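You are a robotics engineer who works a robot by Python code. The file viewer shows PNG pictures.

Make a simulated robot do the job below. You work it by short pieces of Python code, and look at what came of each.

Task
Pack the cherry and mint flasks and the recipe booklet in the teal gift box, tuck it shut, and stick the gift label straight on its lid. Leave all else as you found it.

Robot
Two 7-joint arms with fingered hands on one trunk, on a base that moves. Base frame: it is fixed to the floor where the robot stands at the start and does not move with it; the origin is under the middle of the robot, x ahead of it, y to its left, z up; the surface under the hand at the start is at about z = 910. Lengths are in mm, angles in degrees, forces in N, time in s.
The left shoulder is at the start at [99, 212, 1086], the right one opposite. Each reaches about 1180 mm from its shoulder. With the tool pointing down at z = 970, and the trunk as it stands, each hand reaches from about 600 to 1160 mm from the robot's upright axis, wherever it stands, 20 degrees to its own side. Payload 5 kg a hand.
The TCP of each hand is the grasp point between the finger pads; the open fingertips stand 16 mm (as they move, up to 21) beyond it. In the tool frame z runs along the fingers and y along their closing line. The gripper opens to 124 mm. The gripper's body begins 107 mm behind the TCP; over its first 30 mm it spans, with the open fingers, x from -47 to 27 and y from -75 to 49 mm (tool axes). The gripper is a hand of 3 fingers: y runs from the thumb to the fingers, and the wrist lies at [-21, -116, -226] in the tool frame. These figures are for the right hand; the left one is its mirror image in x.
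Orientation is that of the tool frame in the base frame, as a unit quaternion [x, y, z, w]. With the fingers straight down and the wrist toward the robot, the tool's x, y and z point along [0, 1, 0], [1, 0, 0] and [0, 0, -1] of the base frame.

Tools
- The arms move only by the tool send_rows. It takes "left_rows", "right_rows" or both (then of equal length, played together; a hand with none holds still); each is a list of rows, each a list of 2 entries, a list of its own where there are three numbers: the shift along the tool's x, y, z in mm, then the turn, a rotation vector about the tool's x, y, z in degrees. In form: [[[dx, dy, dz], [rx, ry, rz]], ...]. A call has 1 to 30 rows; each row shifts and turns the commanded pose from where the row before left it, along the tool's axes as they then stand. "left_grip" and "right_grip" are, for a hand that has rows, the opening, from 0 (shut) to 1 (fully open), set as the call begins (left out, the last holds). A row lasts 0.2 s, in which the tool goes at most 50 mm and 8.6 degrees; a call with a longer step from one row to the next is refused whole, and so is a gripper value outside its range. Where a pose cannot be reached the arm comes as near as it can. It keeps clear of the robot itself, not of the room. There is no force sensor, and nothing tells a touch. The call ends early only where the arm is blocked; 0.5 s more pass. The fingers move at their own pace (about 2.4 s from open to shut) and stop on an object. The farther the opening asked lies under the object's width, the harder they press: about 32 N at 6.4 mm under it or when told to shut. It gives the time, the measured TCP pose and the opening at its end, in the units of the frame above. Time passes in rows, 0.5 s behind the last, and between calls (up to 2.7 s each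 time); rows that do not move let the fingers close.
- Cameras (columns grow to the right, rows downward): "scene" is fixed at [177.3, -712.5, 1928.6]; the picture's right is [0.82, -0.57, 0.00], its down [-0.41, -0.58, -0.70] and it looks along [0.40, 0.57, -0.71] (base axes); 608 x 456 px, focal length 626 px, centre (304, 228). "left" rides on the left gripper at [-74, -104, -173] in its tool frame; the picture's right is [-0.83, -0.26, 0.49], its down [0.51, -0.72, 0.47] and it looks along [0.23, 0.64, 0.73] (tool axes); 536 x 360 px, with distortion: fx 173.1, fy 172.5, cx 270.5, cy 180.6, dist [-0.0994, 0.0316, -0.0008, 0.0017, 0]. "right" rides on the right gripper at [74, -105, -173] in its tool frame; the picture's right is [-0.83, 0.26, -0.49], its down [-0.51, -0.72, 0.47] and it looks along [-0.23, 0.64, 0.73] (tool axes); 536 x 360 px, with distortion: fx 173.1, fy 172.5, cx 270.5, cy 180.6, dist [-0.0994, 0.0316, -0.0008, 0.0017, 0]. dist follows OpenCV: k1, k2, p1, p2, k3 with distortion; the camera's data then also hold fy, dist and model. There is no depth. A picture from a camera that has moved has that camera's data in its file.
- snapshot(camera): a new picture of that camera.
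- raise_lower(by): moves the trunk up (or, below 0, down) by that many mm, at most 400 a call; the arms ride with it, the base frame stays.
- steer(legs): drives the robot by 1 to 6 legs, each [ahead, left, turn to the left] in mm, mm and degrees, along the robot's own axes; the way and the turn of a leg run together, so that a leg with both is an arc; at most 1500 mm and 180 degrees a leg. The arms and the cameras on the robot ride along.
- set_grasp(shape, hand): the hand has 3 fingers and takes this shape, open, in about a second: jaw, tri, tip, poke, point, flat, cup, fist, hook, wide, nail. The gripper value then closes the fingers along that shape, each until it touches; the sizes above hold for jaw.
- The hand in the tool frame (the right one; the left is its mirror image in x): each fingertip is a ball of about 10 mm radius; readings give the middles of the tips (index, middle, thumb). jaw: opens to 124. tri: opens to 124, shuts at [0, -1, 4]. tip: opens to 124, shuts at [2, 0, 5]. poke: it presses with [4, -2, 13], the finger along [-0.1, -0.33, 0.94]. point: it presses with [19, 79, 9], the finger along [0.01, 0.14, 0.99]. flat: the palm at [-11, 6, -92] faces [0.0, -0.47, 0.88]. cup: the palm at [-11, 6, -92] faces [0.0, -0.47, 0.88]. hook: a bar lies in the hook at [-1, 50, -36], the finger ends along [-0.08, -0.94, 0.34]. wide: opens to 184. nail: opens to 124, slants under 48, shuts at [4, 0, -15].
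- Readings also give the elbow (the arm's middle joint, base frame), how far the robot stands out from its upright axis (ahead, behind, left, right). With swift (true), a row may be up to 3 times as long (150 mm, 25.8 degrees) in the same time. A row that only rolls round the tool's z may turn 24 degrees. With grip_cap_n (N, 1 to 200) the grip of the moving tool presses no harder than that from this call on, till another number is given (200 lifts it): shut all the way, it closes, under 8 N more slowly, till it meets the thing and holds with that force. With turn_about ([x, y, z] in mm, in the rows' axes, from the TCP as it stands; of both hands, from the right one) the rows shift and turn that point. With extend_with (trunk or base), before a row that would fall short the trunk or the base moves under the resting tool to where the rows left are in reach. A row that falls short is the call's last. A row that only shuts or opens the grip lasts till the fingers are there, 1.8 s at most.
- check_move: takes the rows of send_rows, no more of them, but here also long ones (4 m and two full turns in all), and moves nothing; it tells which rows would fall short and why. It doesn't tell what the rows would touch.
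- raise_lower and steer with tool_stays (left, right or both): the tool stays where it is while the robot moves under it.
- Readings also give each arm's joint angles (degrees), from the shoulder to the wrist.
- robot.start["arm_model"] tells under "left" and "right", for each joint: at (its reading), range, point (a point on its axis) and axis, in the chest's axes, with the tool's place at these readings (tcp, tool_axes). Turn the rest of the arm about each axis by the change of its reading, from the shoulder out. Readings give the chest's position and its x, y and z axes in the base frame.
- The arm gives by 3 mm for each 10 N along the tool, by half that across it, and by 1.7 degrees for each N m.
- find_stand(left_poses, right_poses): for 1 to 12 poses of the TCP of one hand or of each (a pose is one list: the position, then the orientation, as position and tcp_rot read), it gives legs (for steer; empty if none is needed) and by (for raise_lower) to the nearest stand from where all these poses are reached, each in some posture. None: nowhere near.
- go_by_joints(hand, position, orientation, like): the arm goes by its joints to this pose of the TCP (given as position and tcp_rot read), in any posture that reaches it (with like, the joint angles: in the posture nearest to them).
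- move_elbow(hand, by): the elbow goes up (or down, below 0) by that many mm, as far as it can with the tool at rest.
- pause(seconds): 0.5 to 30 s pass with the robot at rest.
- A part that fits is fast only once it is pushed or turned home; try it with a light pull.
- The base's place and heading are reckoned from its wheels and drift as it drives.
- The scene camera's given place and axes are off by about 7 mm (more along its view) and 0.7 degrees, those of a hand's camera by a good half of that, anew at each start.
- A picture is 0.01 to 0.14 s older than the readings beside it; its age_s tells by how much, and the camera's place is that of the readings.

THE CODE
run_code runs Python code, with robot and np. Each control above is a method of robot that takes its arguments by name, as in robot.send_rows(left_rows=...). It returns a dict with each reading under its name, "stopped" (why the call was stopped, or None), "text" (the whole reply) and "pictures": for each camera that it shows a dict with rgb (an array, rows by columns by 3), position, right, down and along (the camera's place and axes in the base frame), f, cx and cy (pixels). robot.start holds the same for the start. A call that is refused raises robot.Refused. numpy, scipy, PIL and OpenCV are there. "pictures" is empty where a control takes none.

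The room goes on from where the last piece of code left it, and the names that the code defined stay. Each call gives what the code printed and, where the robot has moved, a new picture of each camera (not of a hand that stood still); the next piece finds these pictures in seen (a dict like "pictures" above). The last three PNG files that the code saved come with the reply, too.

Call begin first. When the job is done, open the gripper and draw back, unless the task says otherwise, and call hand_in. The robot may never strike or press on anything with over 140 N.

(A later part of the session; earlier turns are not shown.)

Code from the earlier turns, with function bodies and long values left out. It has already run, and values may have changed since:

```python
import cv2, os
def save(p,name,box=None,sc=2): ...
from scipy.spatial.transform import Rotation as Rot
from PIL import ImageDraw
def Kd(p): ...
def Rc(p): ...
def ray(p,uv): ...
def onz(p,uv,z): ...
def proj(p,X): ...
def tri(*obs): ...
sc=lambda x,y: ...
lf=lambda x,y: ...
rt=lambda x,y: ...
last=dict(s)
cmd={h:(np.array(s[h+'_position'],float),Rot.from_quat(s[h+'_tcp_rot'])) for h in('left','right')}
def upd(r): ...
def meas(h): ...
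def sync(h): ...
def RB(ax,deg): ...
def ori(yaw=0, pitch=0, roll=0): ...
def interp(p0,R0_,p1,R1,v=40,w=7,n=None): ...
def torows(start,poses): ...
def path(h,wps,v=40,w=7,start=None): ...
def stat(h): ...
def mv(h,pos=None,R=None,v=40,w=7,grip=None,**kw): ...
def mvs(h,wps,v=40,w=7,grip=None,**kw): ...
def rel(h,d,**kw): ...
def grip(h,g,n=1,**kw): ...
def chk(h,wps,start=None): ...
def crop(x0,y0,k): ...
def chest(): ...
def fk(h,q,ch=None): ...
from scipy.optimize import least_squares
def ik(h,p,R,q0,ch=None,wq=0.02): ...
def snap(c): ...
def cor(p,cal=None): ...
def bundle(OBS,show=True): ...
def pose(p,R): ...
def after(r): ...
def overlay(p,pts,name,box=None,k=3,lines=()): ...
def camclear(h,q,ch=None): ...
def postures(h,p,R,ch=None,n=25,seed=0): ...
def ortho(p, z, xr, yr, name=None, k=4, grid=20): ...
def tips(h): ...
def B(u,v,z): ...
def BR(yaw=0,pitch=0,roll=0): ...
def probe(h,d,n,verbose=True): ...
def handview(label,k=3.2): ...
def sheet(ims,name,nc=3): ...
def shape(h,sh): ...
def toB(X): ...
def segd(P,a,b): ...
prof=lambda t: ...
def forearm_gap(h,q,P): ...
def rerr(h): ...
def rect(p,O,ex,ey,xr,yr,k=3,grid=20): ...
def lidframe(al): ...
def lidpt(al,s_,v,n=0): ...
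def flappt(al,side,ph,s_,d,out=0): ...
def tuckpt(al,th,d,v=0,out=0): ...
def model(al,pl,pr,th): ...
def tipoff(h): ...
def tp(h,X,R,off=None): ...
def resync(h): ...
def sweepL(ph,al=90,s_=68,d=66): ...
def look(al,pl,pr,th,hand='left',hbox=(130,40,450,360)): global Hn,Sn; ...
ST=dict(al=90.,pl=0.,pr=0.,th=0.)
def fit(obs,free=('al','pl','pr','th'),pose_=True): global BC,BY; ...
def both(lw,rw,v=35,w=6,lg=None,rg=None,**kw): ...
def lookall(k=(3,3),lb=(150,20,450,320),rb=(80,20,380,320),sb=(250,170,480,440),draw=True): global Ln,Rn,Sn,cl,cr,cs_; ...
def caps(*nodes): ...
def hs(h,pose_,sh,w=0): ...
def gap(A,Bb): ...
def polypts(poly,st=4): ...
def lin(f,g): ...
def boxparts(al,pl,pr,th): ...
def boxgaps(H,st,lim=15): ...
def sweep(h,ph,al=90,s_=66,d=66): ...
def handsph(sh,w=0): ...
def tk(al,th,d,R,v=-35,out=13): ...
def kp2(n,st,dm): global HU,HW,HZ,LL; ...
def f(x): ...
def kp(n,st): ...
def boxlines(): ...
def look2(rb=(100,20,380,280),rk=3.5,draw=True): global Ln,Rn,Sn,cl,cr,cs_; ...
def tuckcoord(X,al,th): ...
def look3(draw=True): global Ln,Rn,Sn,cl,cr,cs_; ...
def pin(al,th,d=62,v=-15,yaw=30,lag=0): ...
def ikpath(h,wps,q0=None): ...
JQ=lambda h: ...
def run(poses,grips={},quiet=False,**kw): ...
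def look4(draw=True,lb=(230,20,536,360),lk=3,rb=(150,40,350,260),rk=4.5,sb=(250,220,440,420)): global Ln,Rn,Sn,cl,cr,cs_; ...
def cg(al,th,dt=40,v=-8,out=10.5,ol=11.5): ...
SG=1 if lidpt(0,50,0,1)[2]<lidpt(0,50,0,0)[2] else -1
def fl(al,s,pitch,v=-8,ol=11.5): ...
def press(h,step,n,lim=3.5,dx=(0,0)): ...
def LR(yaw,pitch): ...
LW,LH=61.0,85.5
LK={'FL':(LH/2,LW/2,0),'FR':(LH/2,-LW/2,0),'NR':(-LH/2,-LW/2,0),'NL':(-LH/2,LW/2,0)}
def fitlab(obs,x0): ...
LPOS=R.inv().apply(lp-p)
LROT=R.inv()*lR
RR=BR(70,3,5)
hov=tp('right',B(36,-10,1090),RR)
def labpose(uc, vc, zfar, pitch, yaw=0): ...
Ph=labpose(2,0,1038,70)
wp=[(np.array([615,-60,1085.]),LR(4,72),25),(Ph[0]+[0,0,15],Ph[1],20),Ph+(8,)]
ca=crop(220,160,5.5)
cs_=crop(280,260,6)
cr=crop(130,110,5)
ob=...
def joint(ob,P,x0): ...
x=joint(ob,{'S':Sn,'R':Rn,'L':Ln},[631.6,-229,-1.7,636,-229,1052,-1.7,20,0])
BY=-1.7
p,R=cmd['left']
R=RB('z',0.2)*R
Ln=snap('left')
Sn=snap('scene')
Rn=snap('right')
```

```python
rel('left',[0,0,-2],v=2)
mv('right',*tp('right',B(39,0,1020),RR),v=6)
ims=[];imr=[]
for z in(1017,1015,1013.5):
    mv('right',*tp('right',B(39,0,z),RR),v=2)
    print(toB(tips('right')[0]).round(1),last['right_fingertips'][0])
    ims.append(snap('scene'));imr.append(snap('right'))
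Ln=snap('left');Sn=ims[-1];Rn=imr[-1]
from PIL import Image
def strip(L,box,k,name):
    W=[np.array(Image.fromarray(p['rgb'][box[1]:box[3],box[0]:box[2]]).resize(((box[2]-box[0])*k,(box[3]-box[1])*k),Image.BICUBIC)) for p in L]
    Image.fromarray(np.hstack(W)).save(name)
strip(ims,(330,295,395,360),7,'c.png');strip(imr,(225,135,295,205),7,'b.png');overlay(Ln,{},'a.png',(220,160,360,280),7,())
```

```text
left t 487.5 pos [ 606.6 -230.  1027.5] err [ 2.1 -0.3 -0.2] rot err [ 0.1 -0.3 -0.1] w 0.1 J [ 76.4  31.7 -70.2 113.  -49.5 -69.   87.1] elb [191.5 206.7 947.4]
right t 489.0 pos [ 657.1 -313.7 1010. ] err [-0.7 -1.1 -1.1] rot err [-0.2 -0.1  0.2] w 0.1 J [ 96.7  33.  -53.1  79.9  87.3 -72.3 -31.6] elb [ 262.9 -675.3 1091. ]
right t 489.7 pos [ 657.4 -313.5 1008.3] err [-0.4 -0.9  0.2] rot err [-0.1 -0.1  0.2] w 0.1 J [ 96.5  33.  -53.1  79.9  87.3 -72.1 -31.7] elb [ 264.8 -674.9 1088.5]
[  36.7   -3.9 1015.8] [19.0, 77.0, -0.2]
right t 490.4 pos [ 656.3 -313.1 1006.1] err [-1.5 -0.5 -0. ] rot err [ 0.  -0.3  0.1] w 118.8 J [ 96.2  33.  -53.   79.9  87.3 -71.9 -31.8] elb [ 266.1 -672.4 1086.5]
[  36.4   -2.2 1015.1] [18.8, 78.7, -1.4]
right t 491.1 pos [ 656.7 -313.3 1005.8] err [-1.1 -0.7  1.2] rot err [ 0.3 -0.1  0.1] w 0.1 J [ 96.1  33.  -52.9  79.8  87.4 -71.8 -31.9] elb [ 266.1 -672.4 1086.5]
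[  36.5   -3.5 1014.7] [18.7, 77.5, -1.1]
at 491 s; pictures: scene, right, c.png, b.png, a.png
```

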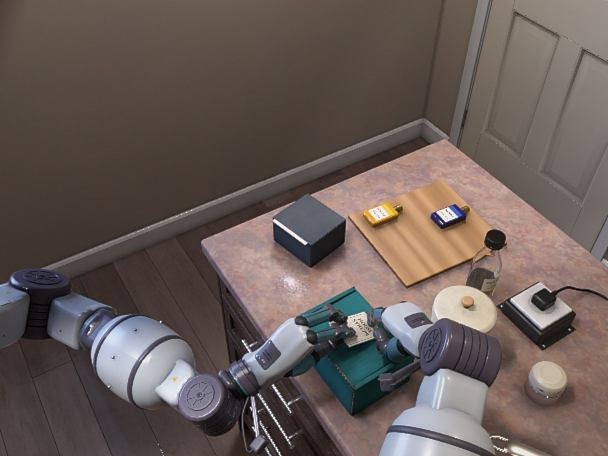

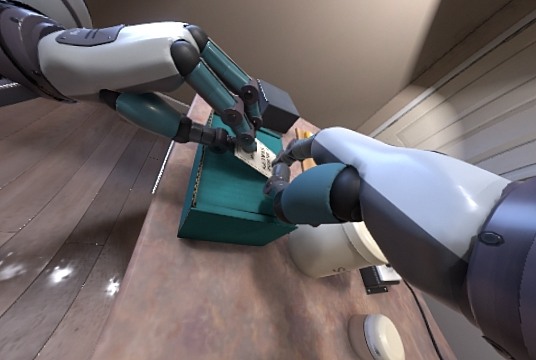

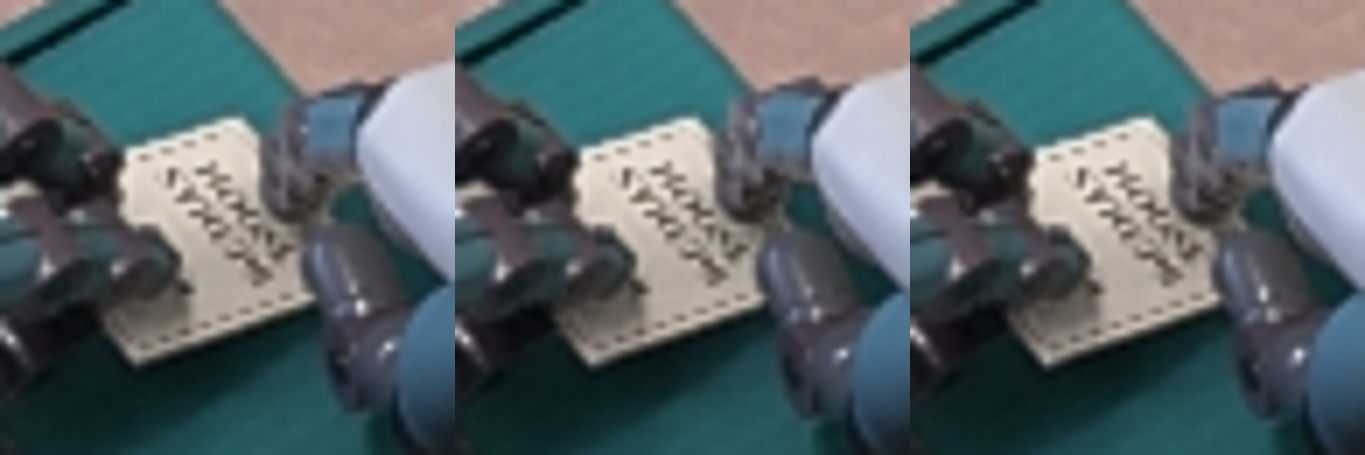

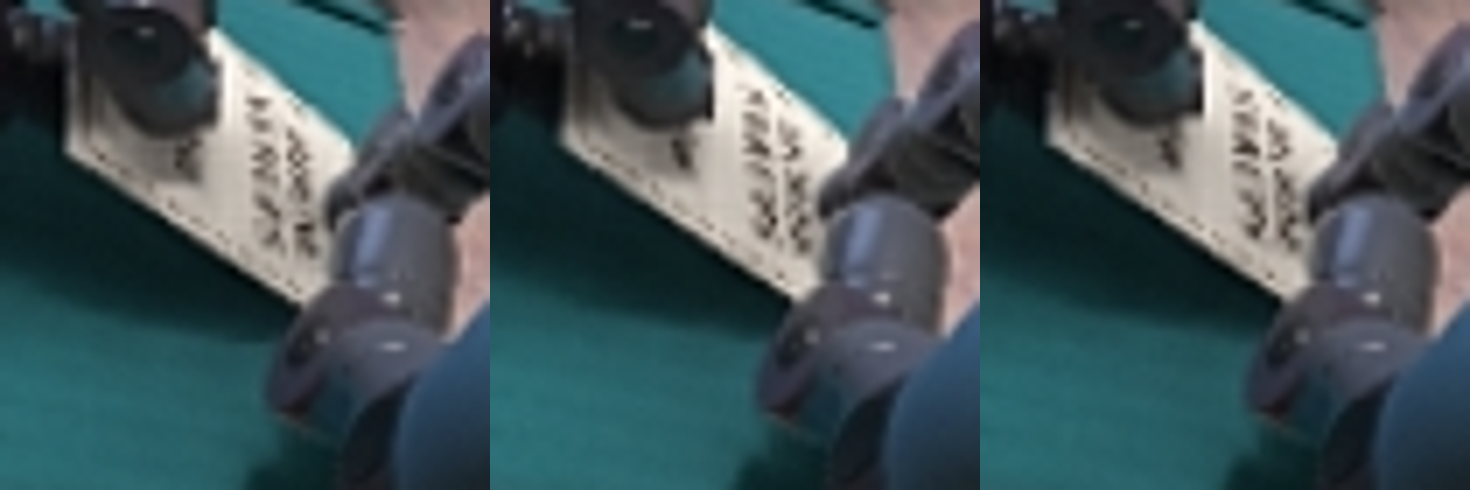

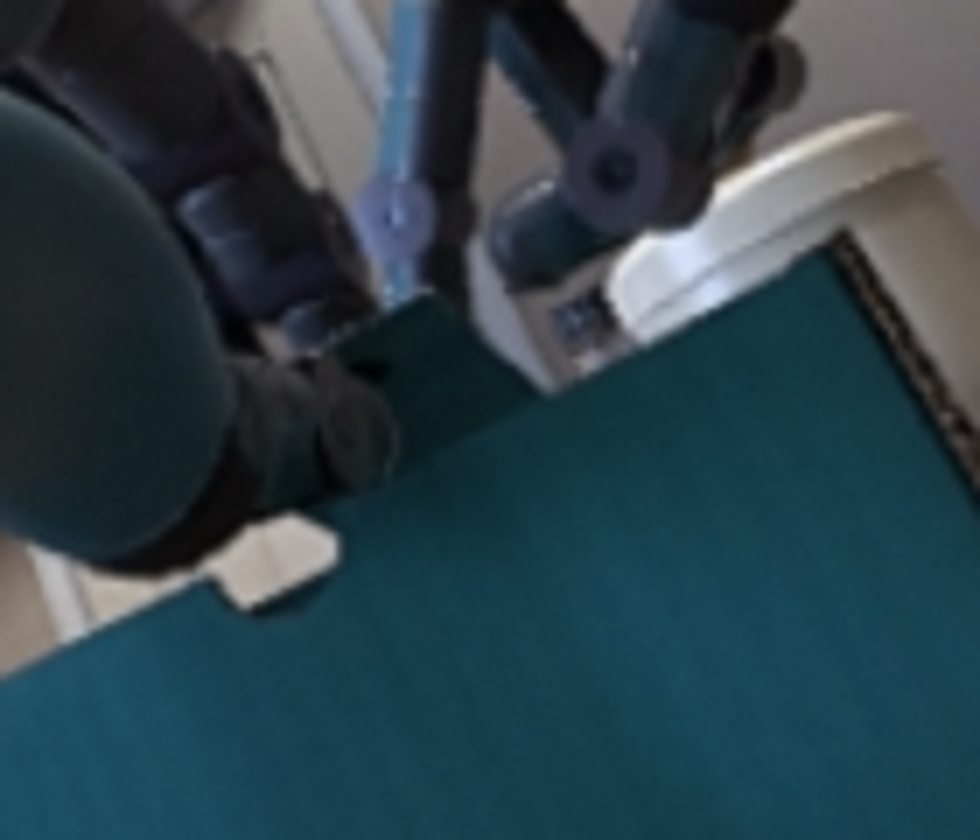

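```python
rel('right',[0,0,-0.7],v=2)
p,R=cmd['left'];ub=RB('z',BY).apply([1,0,0])
run({'left':[(p+[0,0,1.5],R),(p+[0,0,3],R),(p+[0,0,4],R),(p+[0,0,4],R)]},{'left':9/124})
print(last['left_fingertips'])
ims=[snap('scene')];imr=[snap('right')]
for back,dn in[(10,0.7),(7,1.0)]:
    p,R=cmd['left'];q,Q=cmd['right'];n=5
    run({'left':[(p-back*ub*(i+1)/n,R) for i in range(n)],'right':[(q+np.array([0,0,-dn])*(i+1)/n,Q) for i in range(n)]})
    ims.append(snap('scene'));imr.append(snap('right'))
Ln=snap('left')
strip(ims,(325,295,395,365),7,'c.png');strip(imr,(215,135,295,205),6,'b.png');overlay(Ln,{},'a.png',(220,160,360,280),7,())
```

```text
right t 491.7 pos [ 656.7 -313.  1005.6] err [-1.1 -0.4  1.7] rot err [ 0.4 -0.2  0.1] w 0.1 J [ 96.   33.  -52.8  79.9  87.4 -71.6 -32. ] elb [ 265.6 -674.7 1085.2]
left t 493.0 pos [ 606.5 -230.2 1033. ] err [ 2.  -0.5  1.3] rot err [ 0.1 -0.3 -0.1] w 8.6 J [ 76.6  31.7 -69.9 113.3 -49.  -69.   86.7] elb [196.3 209.7 946.5]
[[-8.6, 12.8, 5.3], [15.5, 13.1, 4.5], [-0.6, -15.7, 3.8]]
left t 494.5 pos [ 595.8 -228.4 1031.9] err [1.3 1.1 0.2] rot err [ 0.1 -0.3 -0.1] w 7.2 J [ 76.3  32.2 -70.5 114.5 -49.2 -69.9  86.5] elb [192.2 211.3 949.6]
right t 494.5 pos [ 657.4 -312.7 1006. ] err [-0.4 -0.1  2.8] rot err [ 0.4 -0.2  0.1] w 0.0 J [ 95.9  33.  -52.8  79.8  87.5 -71.5 -32.1] elb [ 262.3 -674.1 1085.4]
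left t 495.9 pos [ 588.5 -229.3 1031.7] err [ 1.  -0.1  0. ] rot err [ 0.1 -0.3 -0.1] w 8.6 J [ 75.8  32.4 -70.5 115.5 -49.4 -70.4  86. ] elb [190.9 211.3 946.9]
right t 495.9 pos [ 657.4 -313.1 1005.1] err [-0.4 -0.5  2.9] rot err [ 0.4 -0.2  0.2] w 0.0 J [ 95.8  33.  -52.8  79.8  87.4 -71.5 -32.1] elb [ 267.  -675.1 1083.1]
at 496 s; pictures: scene, left, c.png, b.png, a.png
```

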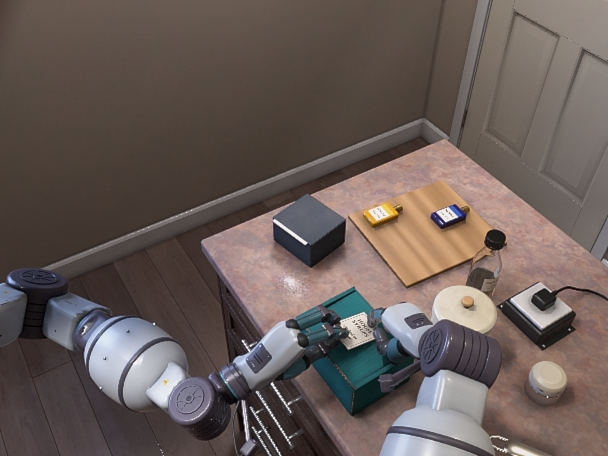

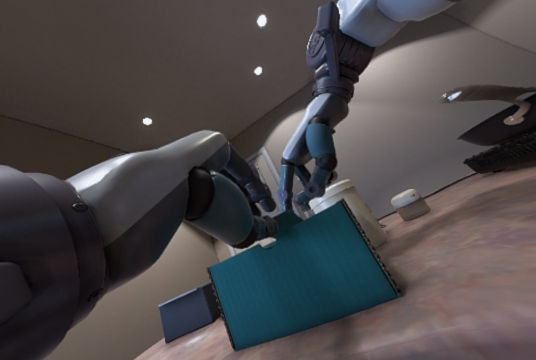

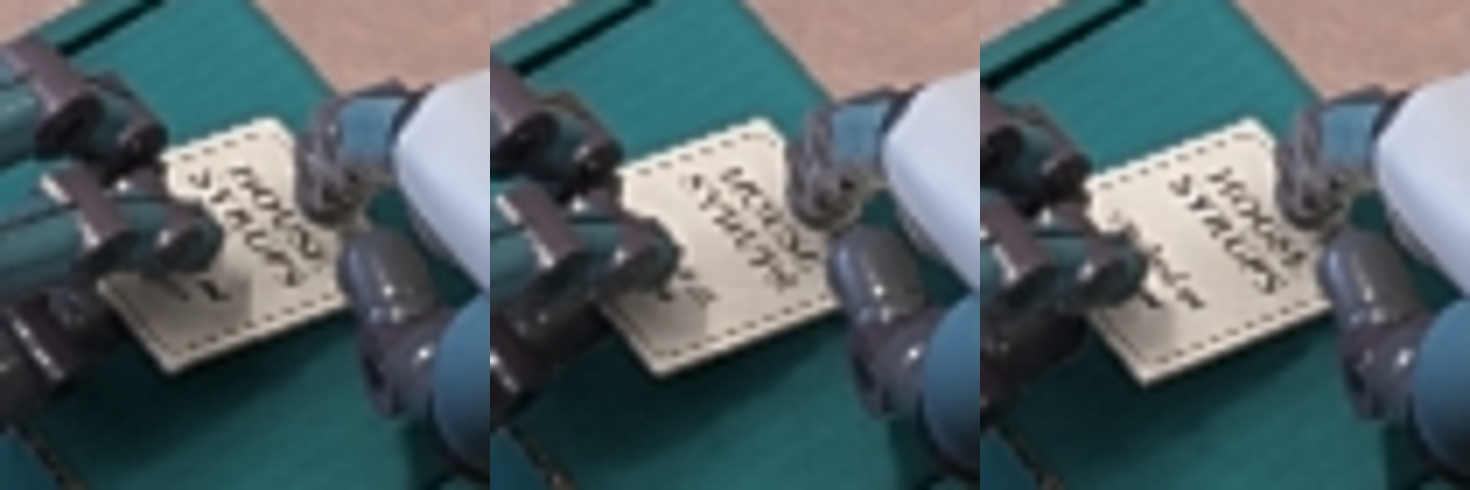

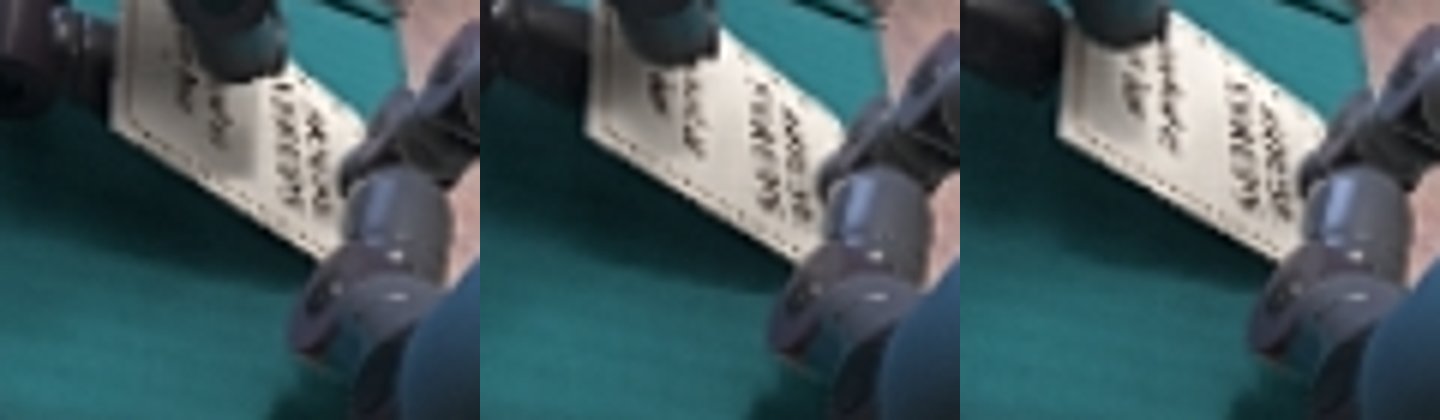

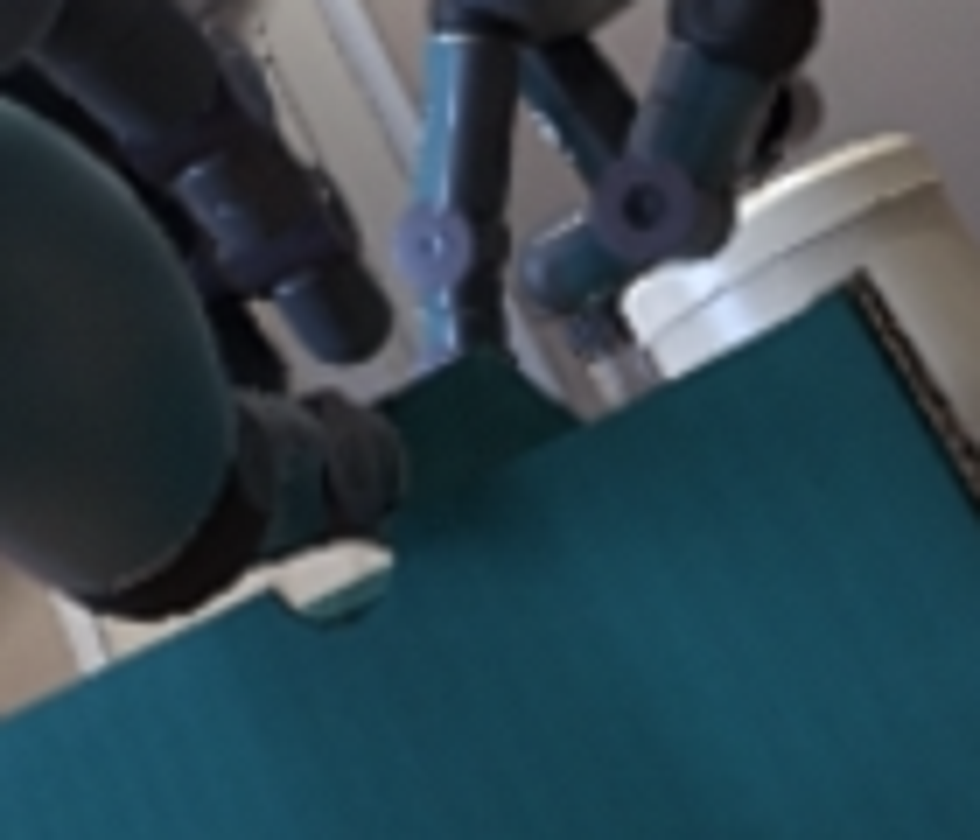

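```python
ims=[];imr=[]
for back,dn in[(4,0.3),(4,0.3),(14,0.3)]:
    p,R=cmd['left'];q,Q=cmd['right'];n=5
    run({'left':[(p-back*ub*(i+1)/n,R) for i in range(n)],'right':[(q+np.array([0,0,-dn])*(i+1)/n,Q) for i in range(n)]})
    ims.append(snap('scene'));imr.append(snap('right'))
Ln=snap('left')
strip(ims,(320,295,395,370),6,'c.png');strip(imr,(205,130,295,215),5,'b.png');overlay(Ln,{},'a.png',(220,160,360,280),7,())
```

```text
left t 497.5 pos [ 584.5 -228.3 1031.4] err [ 1.   0.8 -0.3] rot err [ 0.1 -0.3 -0.1] w 6.5 J [ 75.4  32.5 -70.4 116.1 -49.6 -70.7  85.8] elb [186.8 213.9 948.3]
right t 497.5 pos [ 657.9 -313.6 1003.6] err [ 0.1 -1.   1.7] rot err [ 0.3 -0.2  0.2] w 118.9 J [ 95.8  32.9 -52.9  79.7  87.4 -71.5 -32.3] elb [ 263.8 -672.3 1087.2]
left t 499.1 pos [ 580.1 -229.5 1030.9] err [ 0.6 -0.5 -0.8] rot err [ 0.1 -0.3 -0.1] w 9.7 J [ 75.1  32.6 -70.4 116.6 -49.8 -70.9  85.6] elb [183.4 217.2 943.9]
right t 499.1 pos [ 657.  -313.5 1002.7] err [-0.8 -0.9  1.1] rot err [ 0.3 -0.2  0.2] w 118.9 J [ 95.7  33.  -52.9  79.8  87.3 -71.5 -32.2] elb [ 263.8 -672.3 1087.2]
left t 500.5 pos [ 566.3 -228.3 1031.1] err [ 0.8  0.3 -0.6] rot err [ 0.1 -0.3 -0.1] w 9.7 J [ 74.9  33.1 -71.1 118.4 -50.1 -72.3  85. ] elb [182.  219.5 946.2]
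right t 500.5 pos [ 656.7 -313.3 1002.8] err [-1.1 -0.7  1.5] rot err [ 0.3 -0.2  0.2] w 118.9 J [ 95.8  33.  -52.9  79.8  87.3 -71.6 -32.2] elb [ 263.2 -674.7 1085.7]
at 500 s; pictures: scene, right, left, c.png, b.png, a.png
```

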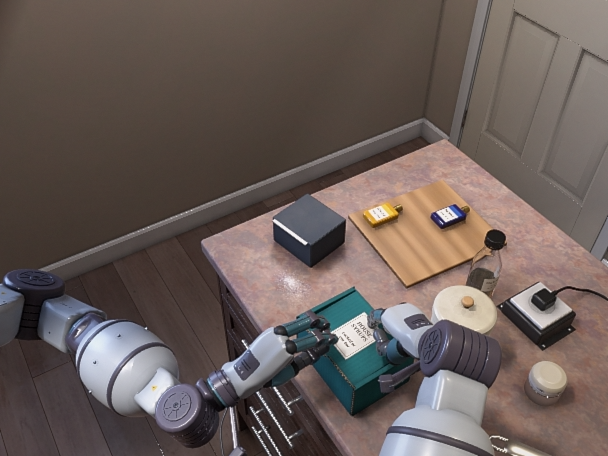

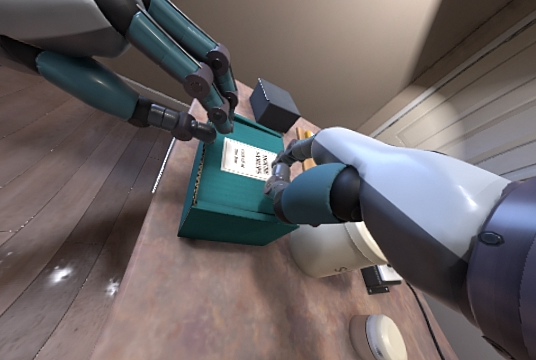

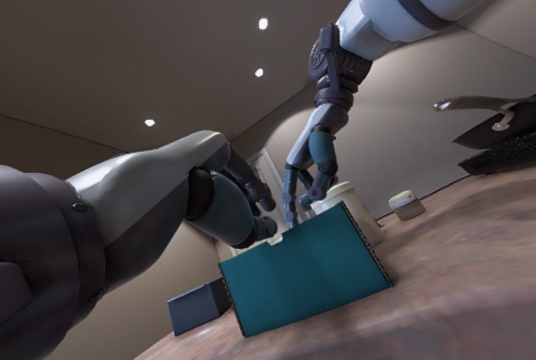

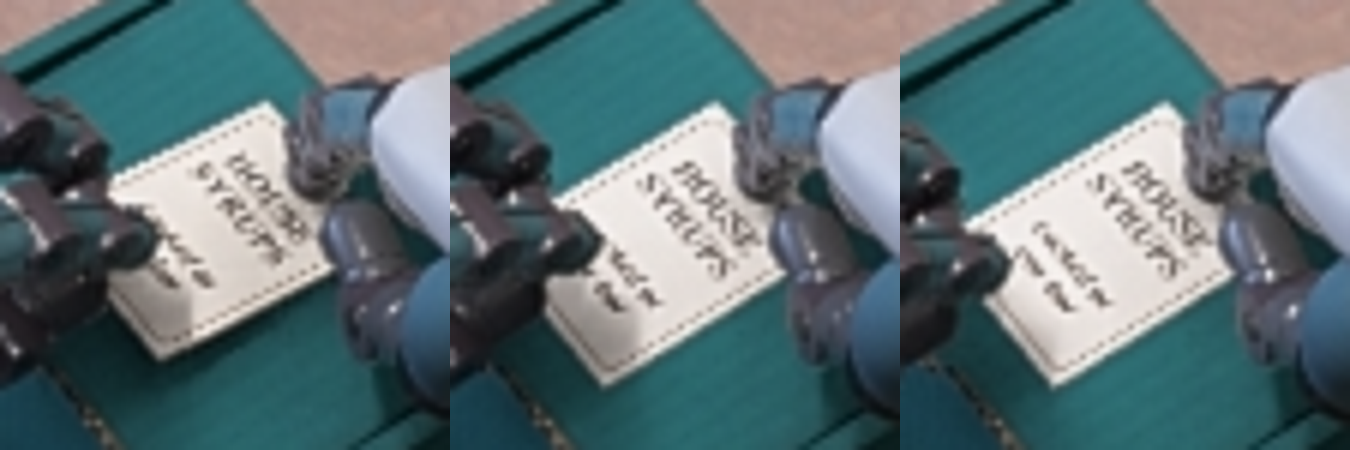

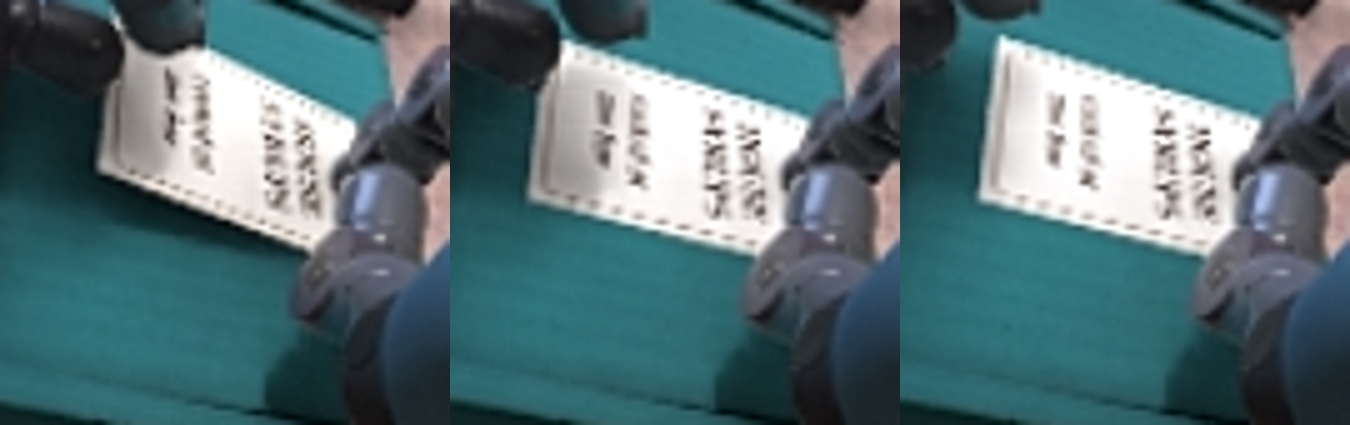

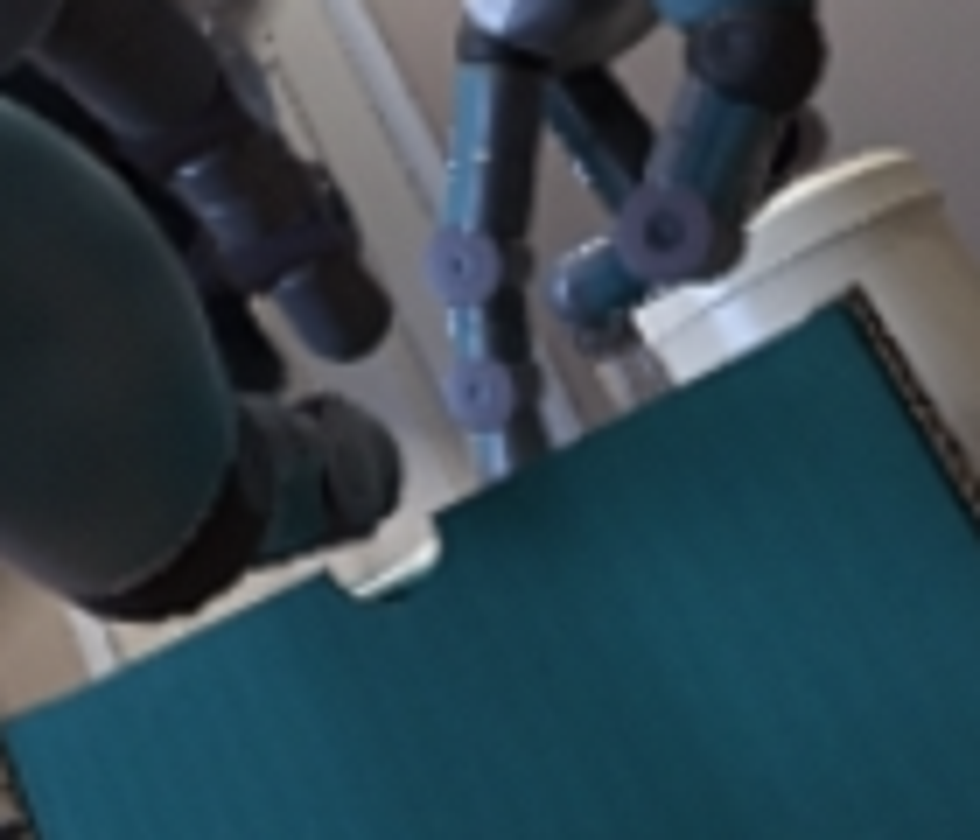

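```python
p,R=cmd['left']
wp=[(p+np.array([-25,0,25]),R,12),(np.array([560,-110,1110.]),LR(-15,45),25),(np.array([600,-110,1130.]),LR(-30,15),25)]
ikpath('left',wp);mvs('left',wp)
rel('right',[0,0,8],v=3)
mv('right',*tp('right',B(70,10,1085),RR),v=20)
Ln=snap('left');Sn=snap('scene');Rn=snap('right')
overlay(Sn,{},'c.png',(290,275,420,420),7,())
```

```text
[ 75.  33. -71. 123. -48. -75.  81.] 0.0 0.0 (-100, 44)
   [ 92.  56. -65. 129.   8. -57.  71.] 0.0 0.0 (-96, 52)
   [105.  48. -60. 108.  63. -64.  28.] 0.0 0.0 (-44, 100)
left t 503.9 pos [ 600.4 -108.8 1129.6] err [ 0.4  1.2 -0.4] rot err [ 0.1  0.2 -0.3] w 9.8 J [111.3  49.8 -69.8 107.3  66.2 -59.2  29.9] elb [ 200.9  329.6 1200.8]
right t 504.9 pos [ 658.  -313.3 1008.2] err [ 0.2 -0.7 -1.1] rot err [-0.3 -0.1  0.2] w 0.0 J [ 96.6  33.1 -53.9  79.7  87.7 -71.6 -31.8] elb [ 266.8 -675.5 1094.4]
right t 506.2 pos [ 689.5 -304.8 1076.7] err [ 0.4 -1.3  0.6] rot err [-0.3 -0.1  0.2] w 119.2 J [102.7  28.7 -52.7  72.   88.5 -76.2 -33. ] elb [ 293.1 -642.  1133.6]
at 506 s; pictures: scene, right, left, c.png
```

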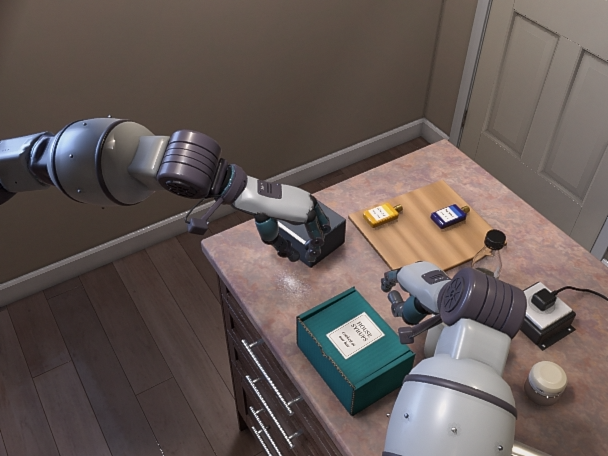

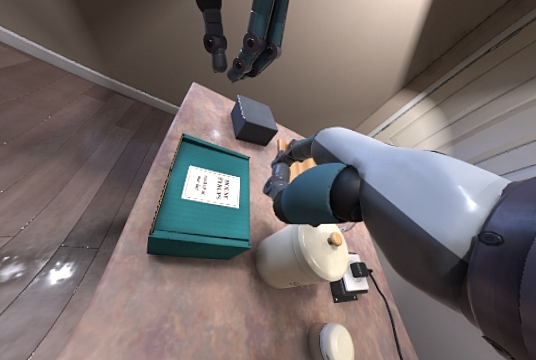

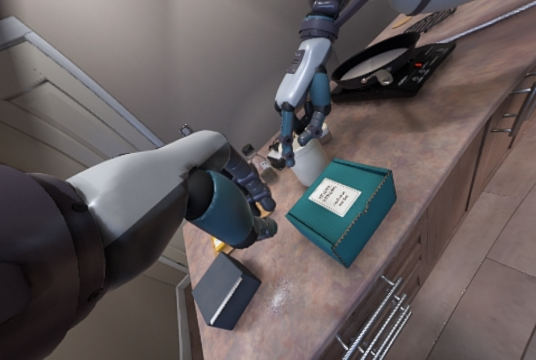

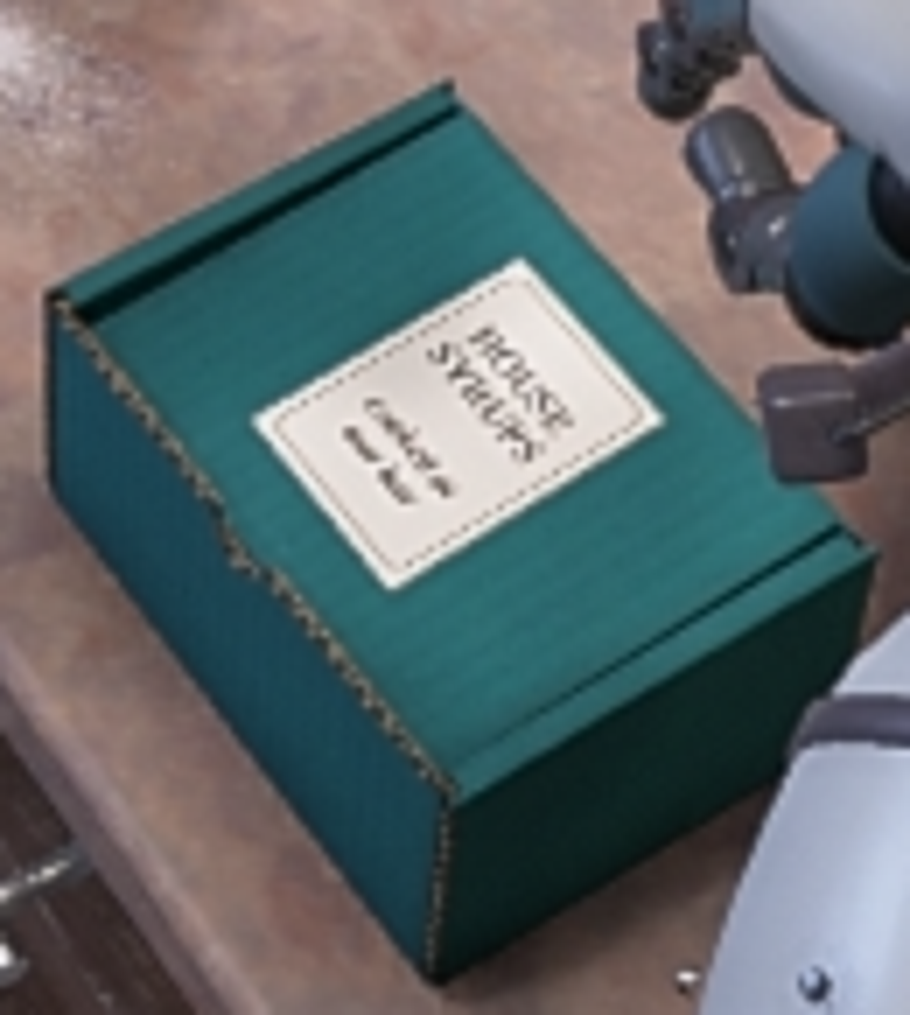

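```python
def lidview(p,k=4,al=-2.5):
    ss=np.arange(-12,140,1/k);vs=np.arange(100,-100,-1/k)
    S,V=np.meshgrid(ss,vs,indexing='ij')
    O=B(*lidpt(al,0,0,-1.0*SG));es=B(*lidpt(al,1,0,-1.0*SG))-O;ev=B(*lidpt(al,0,1,-1.0*SG))-O
    X=O+S.ravel()[:,None]*es+V.ravel()[:,None]*ev
    uv=proj(cor(p),X).reshape(*S.shape,2).astype(np.float32)
    im=cv2.remap(p['rgb'].astype(np.uint8),uv[...,0],uv[...,1],cv2.INTER_CUBIC)
    g=im[...,0].astype(float);m=(g>125).astype(np.uint8);m[:int(18*k)]=0;m[int(130*k):]=0;m[:,:int(45*k)]=0;m[:,int(155*k):]=0
    cn=max(cv2.findContours(m,cv2.RETR_EXTERNAL,cv2.CHAIN_APPROX_NONE)[0],key=cv2.contourArea)[:,0].astype(float)
    c=cn.mean(0);out=[]
    for ax,sg in[(0,-1),(0,1),(1,-1),(1,1)]:
        h=(22,34)[1-ax]*k;sel=cn[(np.abs(cn[:,1-ax]-c[1-ax])<h)&((cn[:,ax]-c[ax])*sg>0)]
        a,b=np.polyfit(sel[:,1-ax]-c[1-ax],sel[:,ax],1);out.append((round(np.degrees(np.arctan(a))*(1 if ax==0 else -1),2),round((100-b/k) if ax==0 else b/k-12,1)))
    print('edges (angle, v or s): L,R,far,near',out)
    I=Image.fromarray(im);d=ImageDraw.Draw(I)
    for v in(-88.3,-30,30,88.3): d.line([(100-v)*k,0,(100-v)*k,im.shape[0]],fill=(255,255,0))
    for s in(0,127): d.line([0,(s+12)*k,im.shape[1],(s+12)*k],fill=(255,255,0))
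    return I
lidview(Sn).save('c.png');lidview(Rn).save('b.png');lidview(Ln).save('a.png')
```

```text
edges (angle, v or s): L,R,far,near [(np.float64(0.66), np.float64(32.5)), (np.float64(0.56), np.float64(-28.4)), (np.float64(-0.46), np.float64(19.0)), (np.float64(-0.07), np.float64(105.7))]
edges (angle, v or s): L,R,far,near [(np.float64(1.23), np.float64(34.8)), (np.float64(0.89), np.float64(-25.7)), (np.float64(-0.94), np.float64(16.4)), (np.float64(-0.15), np.float64(102.4))]
edges (angle, v or s): L,R,far,near [(np.float64(-0.43), np.float64(30.0)), (np.float64(-1.09), np.float64(-31.6)), (np.float64(-0.76), np.float64(13.0)), (np.float64(-0.31), np.float64(101.9))]
at 506 s; pictures: c.png, b.png, a.png
```

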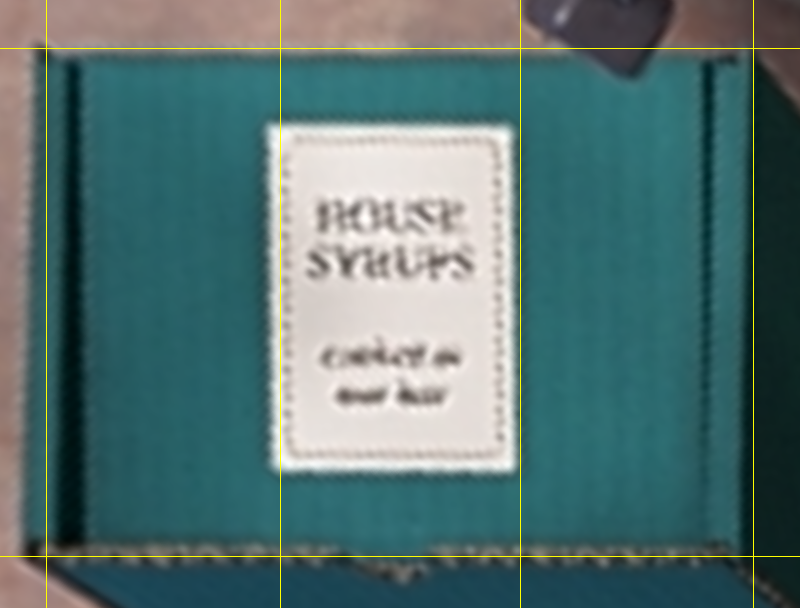

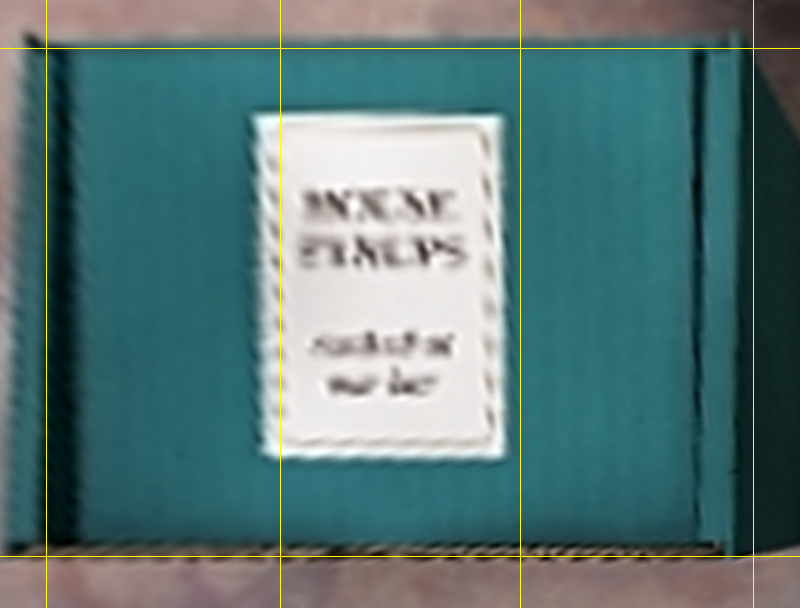

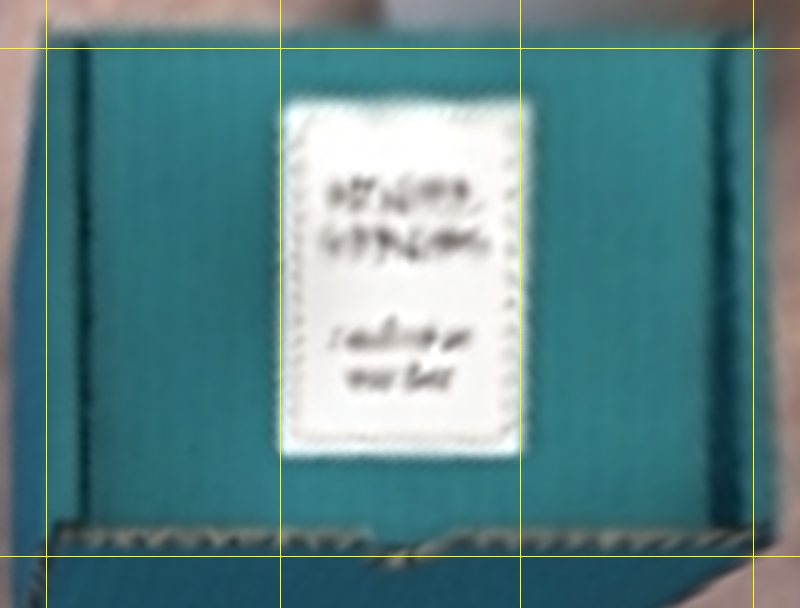

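```python
def zc(u): return 1012-(37-u)*0.047
def dab(u,v,depth=3.2,dwell=3):
    a=tp('right',B(u+1.5,v+2.5,zc(u)+9),RR);b=tp('right',B(u+1.5,v+2.5,zc(u)+1.5),RR);c=tp('right',B(u+1.5,v+2.5,zc(u)-depth),RR)
    ps=path('right',[a+(15,),b+(4,),c+(1.6,)])+[c]*dwell
    run({'right':ps},quiet=True);e=meas('right')[0]-cmd['right'][0]
    print((u,v),'tip',toB(tips('right')[0]).round(1),'err',e.round(1))
    run({'right':path('right',[a+(5,)])},quiet=True);return e
for uv in[(3,0),(-28,0)]:
    P=tp('right',B(uv[0],uv[1],1012),RR);print(ik('right',P[0],P[1],JQ('right')),boxgaps(hs('right',P,'point'),dict(al=-2.5,th=88,pl=91,pr=91),15),gap(hs('right',P,'point'),hs('left',meas('left'),'jaw',10)))
mv('right',*tp('right',B(5,2,1040),RR),v=20)
dab(3,0);dab(-26,0)
Sn=snap('scene');Rn=snap('right');lidview(Sn).save('c.png')
```

```text
(array([ 93.9,  35.9, -52.9,  86.9,  86.6, -71.1, -27.8]), np.float64(0.00190014876288093), np.float64(0.0004376005623255871)) [(-1, 'index', 'lid')] (120, 'index', 'index')
(array([ 92.4,  38.4, -52.8,  92.8,  86.1, -70.6, -24.4]), np.float64(0.002499708286930519), np.float64(0.0005721308584989676)) [(1, 'index', 'lid')] (118, 'index', 'index')
right t 507.4 pos [ 623.2 -310.6 1031.1] err [-0.7 -1.1 -0. ] rot err [-0.2 -0.2 -0.2] w 119.2 J [ 96.5  35.7 -53.1  86.7  87.3 -72.6 -26.8] elb [ 252.4 -693.3 1094.3]
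(3, 0) tip [   3.2   -1.6 1007. ] err [ 0.6 -1.7  0.8]
(-26, 0) tip [ -24.9   -1.  1003.3] err [ 1.2 -1.1 -1.2]
edges (angle, v or s): L,R,far,near [(np.float64(8.57), np.float64(22.1)), (np.float64(-0.66), np.float64(-36.3)), (np.float64(-22.76), np.float64(15.0)), (np.float64(24.17), np.float64(64.3))]
at 513 s; pictures: scene, right, c.png
```

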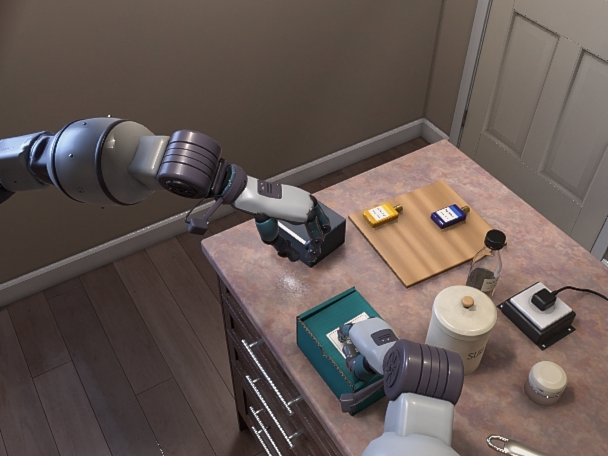

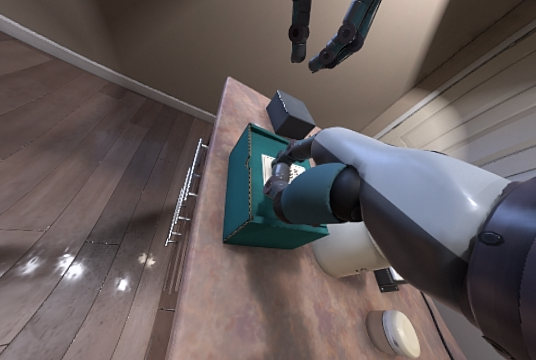

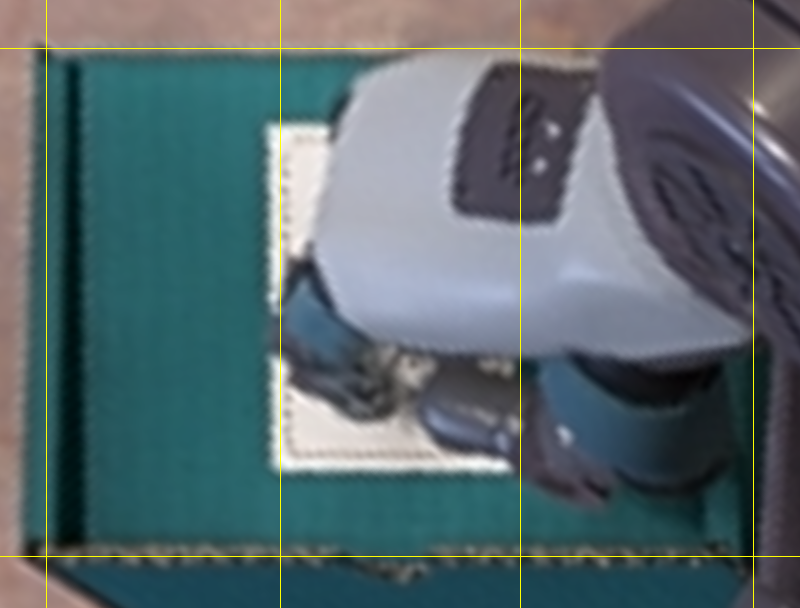

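```python
L0=Ln;L1=snap('left');S1=snap('scene')
u,v=-26,0
out=[]
Ls=[L0,L1]
for dz in(2,0,-2,-4):
    mv('right',*tp('right',B(u+1.5,v+2.5,zc(u)+dz),RR),v=2,quiet=True)
    q=JQ('right');f=fk('right',q)[0]
    print(dz,'err',(meas('right')[0]-cmd['right'][0]).round(1),'fkz-cmd',round(f[2]-cmd['right'][0][2],1),last['right_fingertips'][0])
    if dz in(0,-4): Ls.append(snap('left'))
mv('right',*tp('right',B(u+1.5,v+2.5,zc(u)+12),RR),v=4,quiet=True);Ls.append(snap('left'))
def grid(L,box,k,name,nc=3):
    W=[np.array(Image.fromarray(p['rgb'][box[1]:box[3],box[0]:box[2]]).resize(((box[2]-box[0])*k,(box[3]-box[1])*k),Image.BICUBIC)) for p in L]
    while len(W)%nc: W.append(W[0]*0)
    Image.fromarray(np.vstack([np.hstack(W[i:i+nc]) for i in range(0,len(W),nc)])).save(name)
grid(Ls,(315,150,405,260),5,'a.png')
```

```text
2 err [ 0.6 -1.7 -0.6] fkz-cmd -2.4 [19.0, 77.6, 0.0]
0 err [-0.2 -1.1 -1.3] fkz-cmd -2.5 [19.0, 77.6, 0.0]
-2 err [ 0.4 -0.6  0.4] fkz-cmd -0.5 [19.0, 77.6, 0.0]
-4 err [-0.2 -2.3  0.7] fkz-cmd -0.6 [19.0, 78.4, 0.0]
at 518 s; pictures: scene, right, a.png
```

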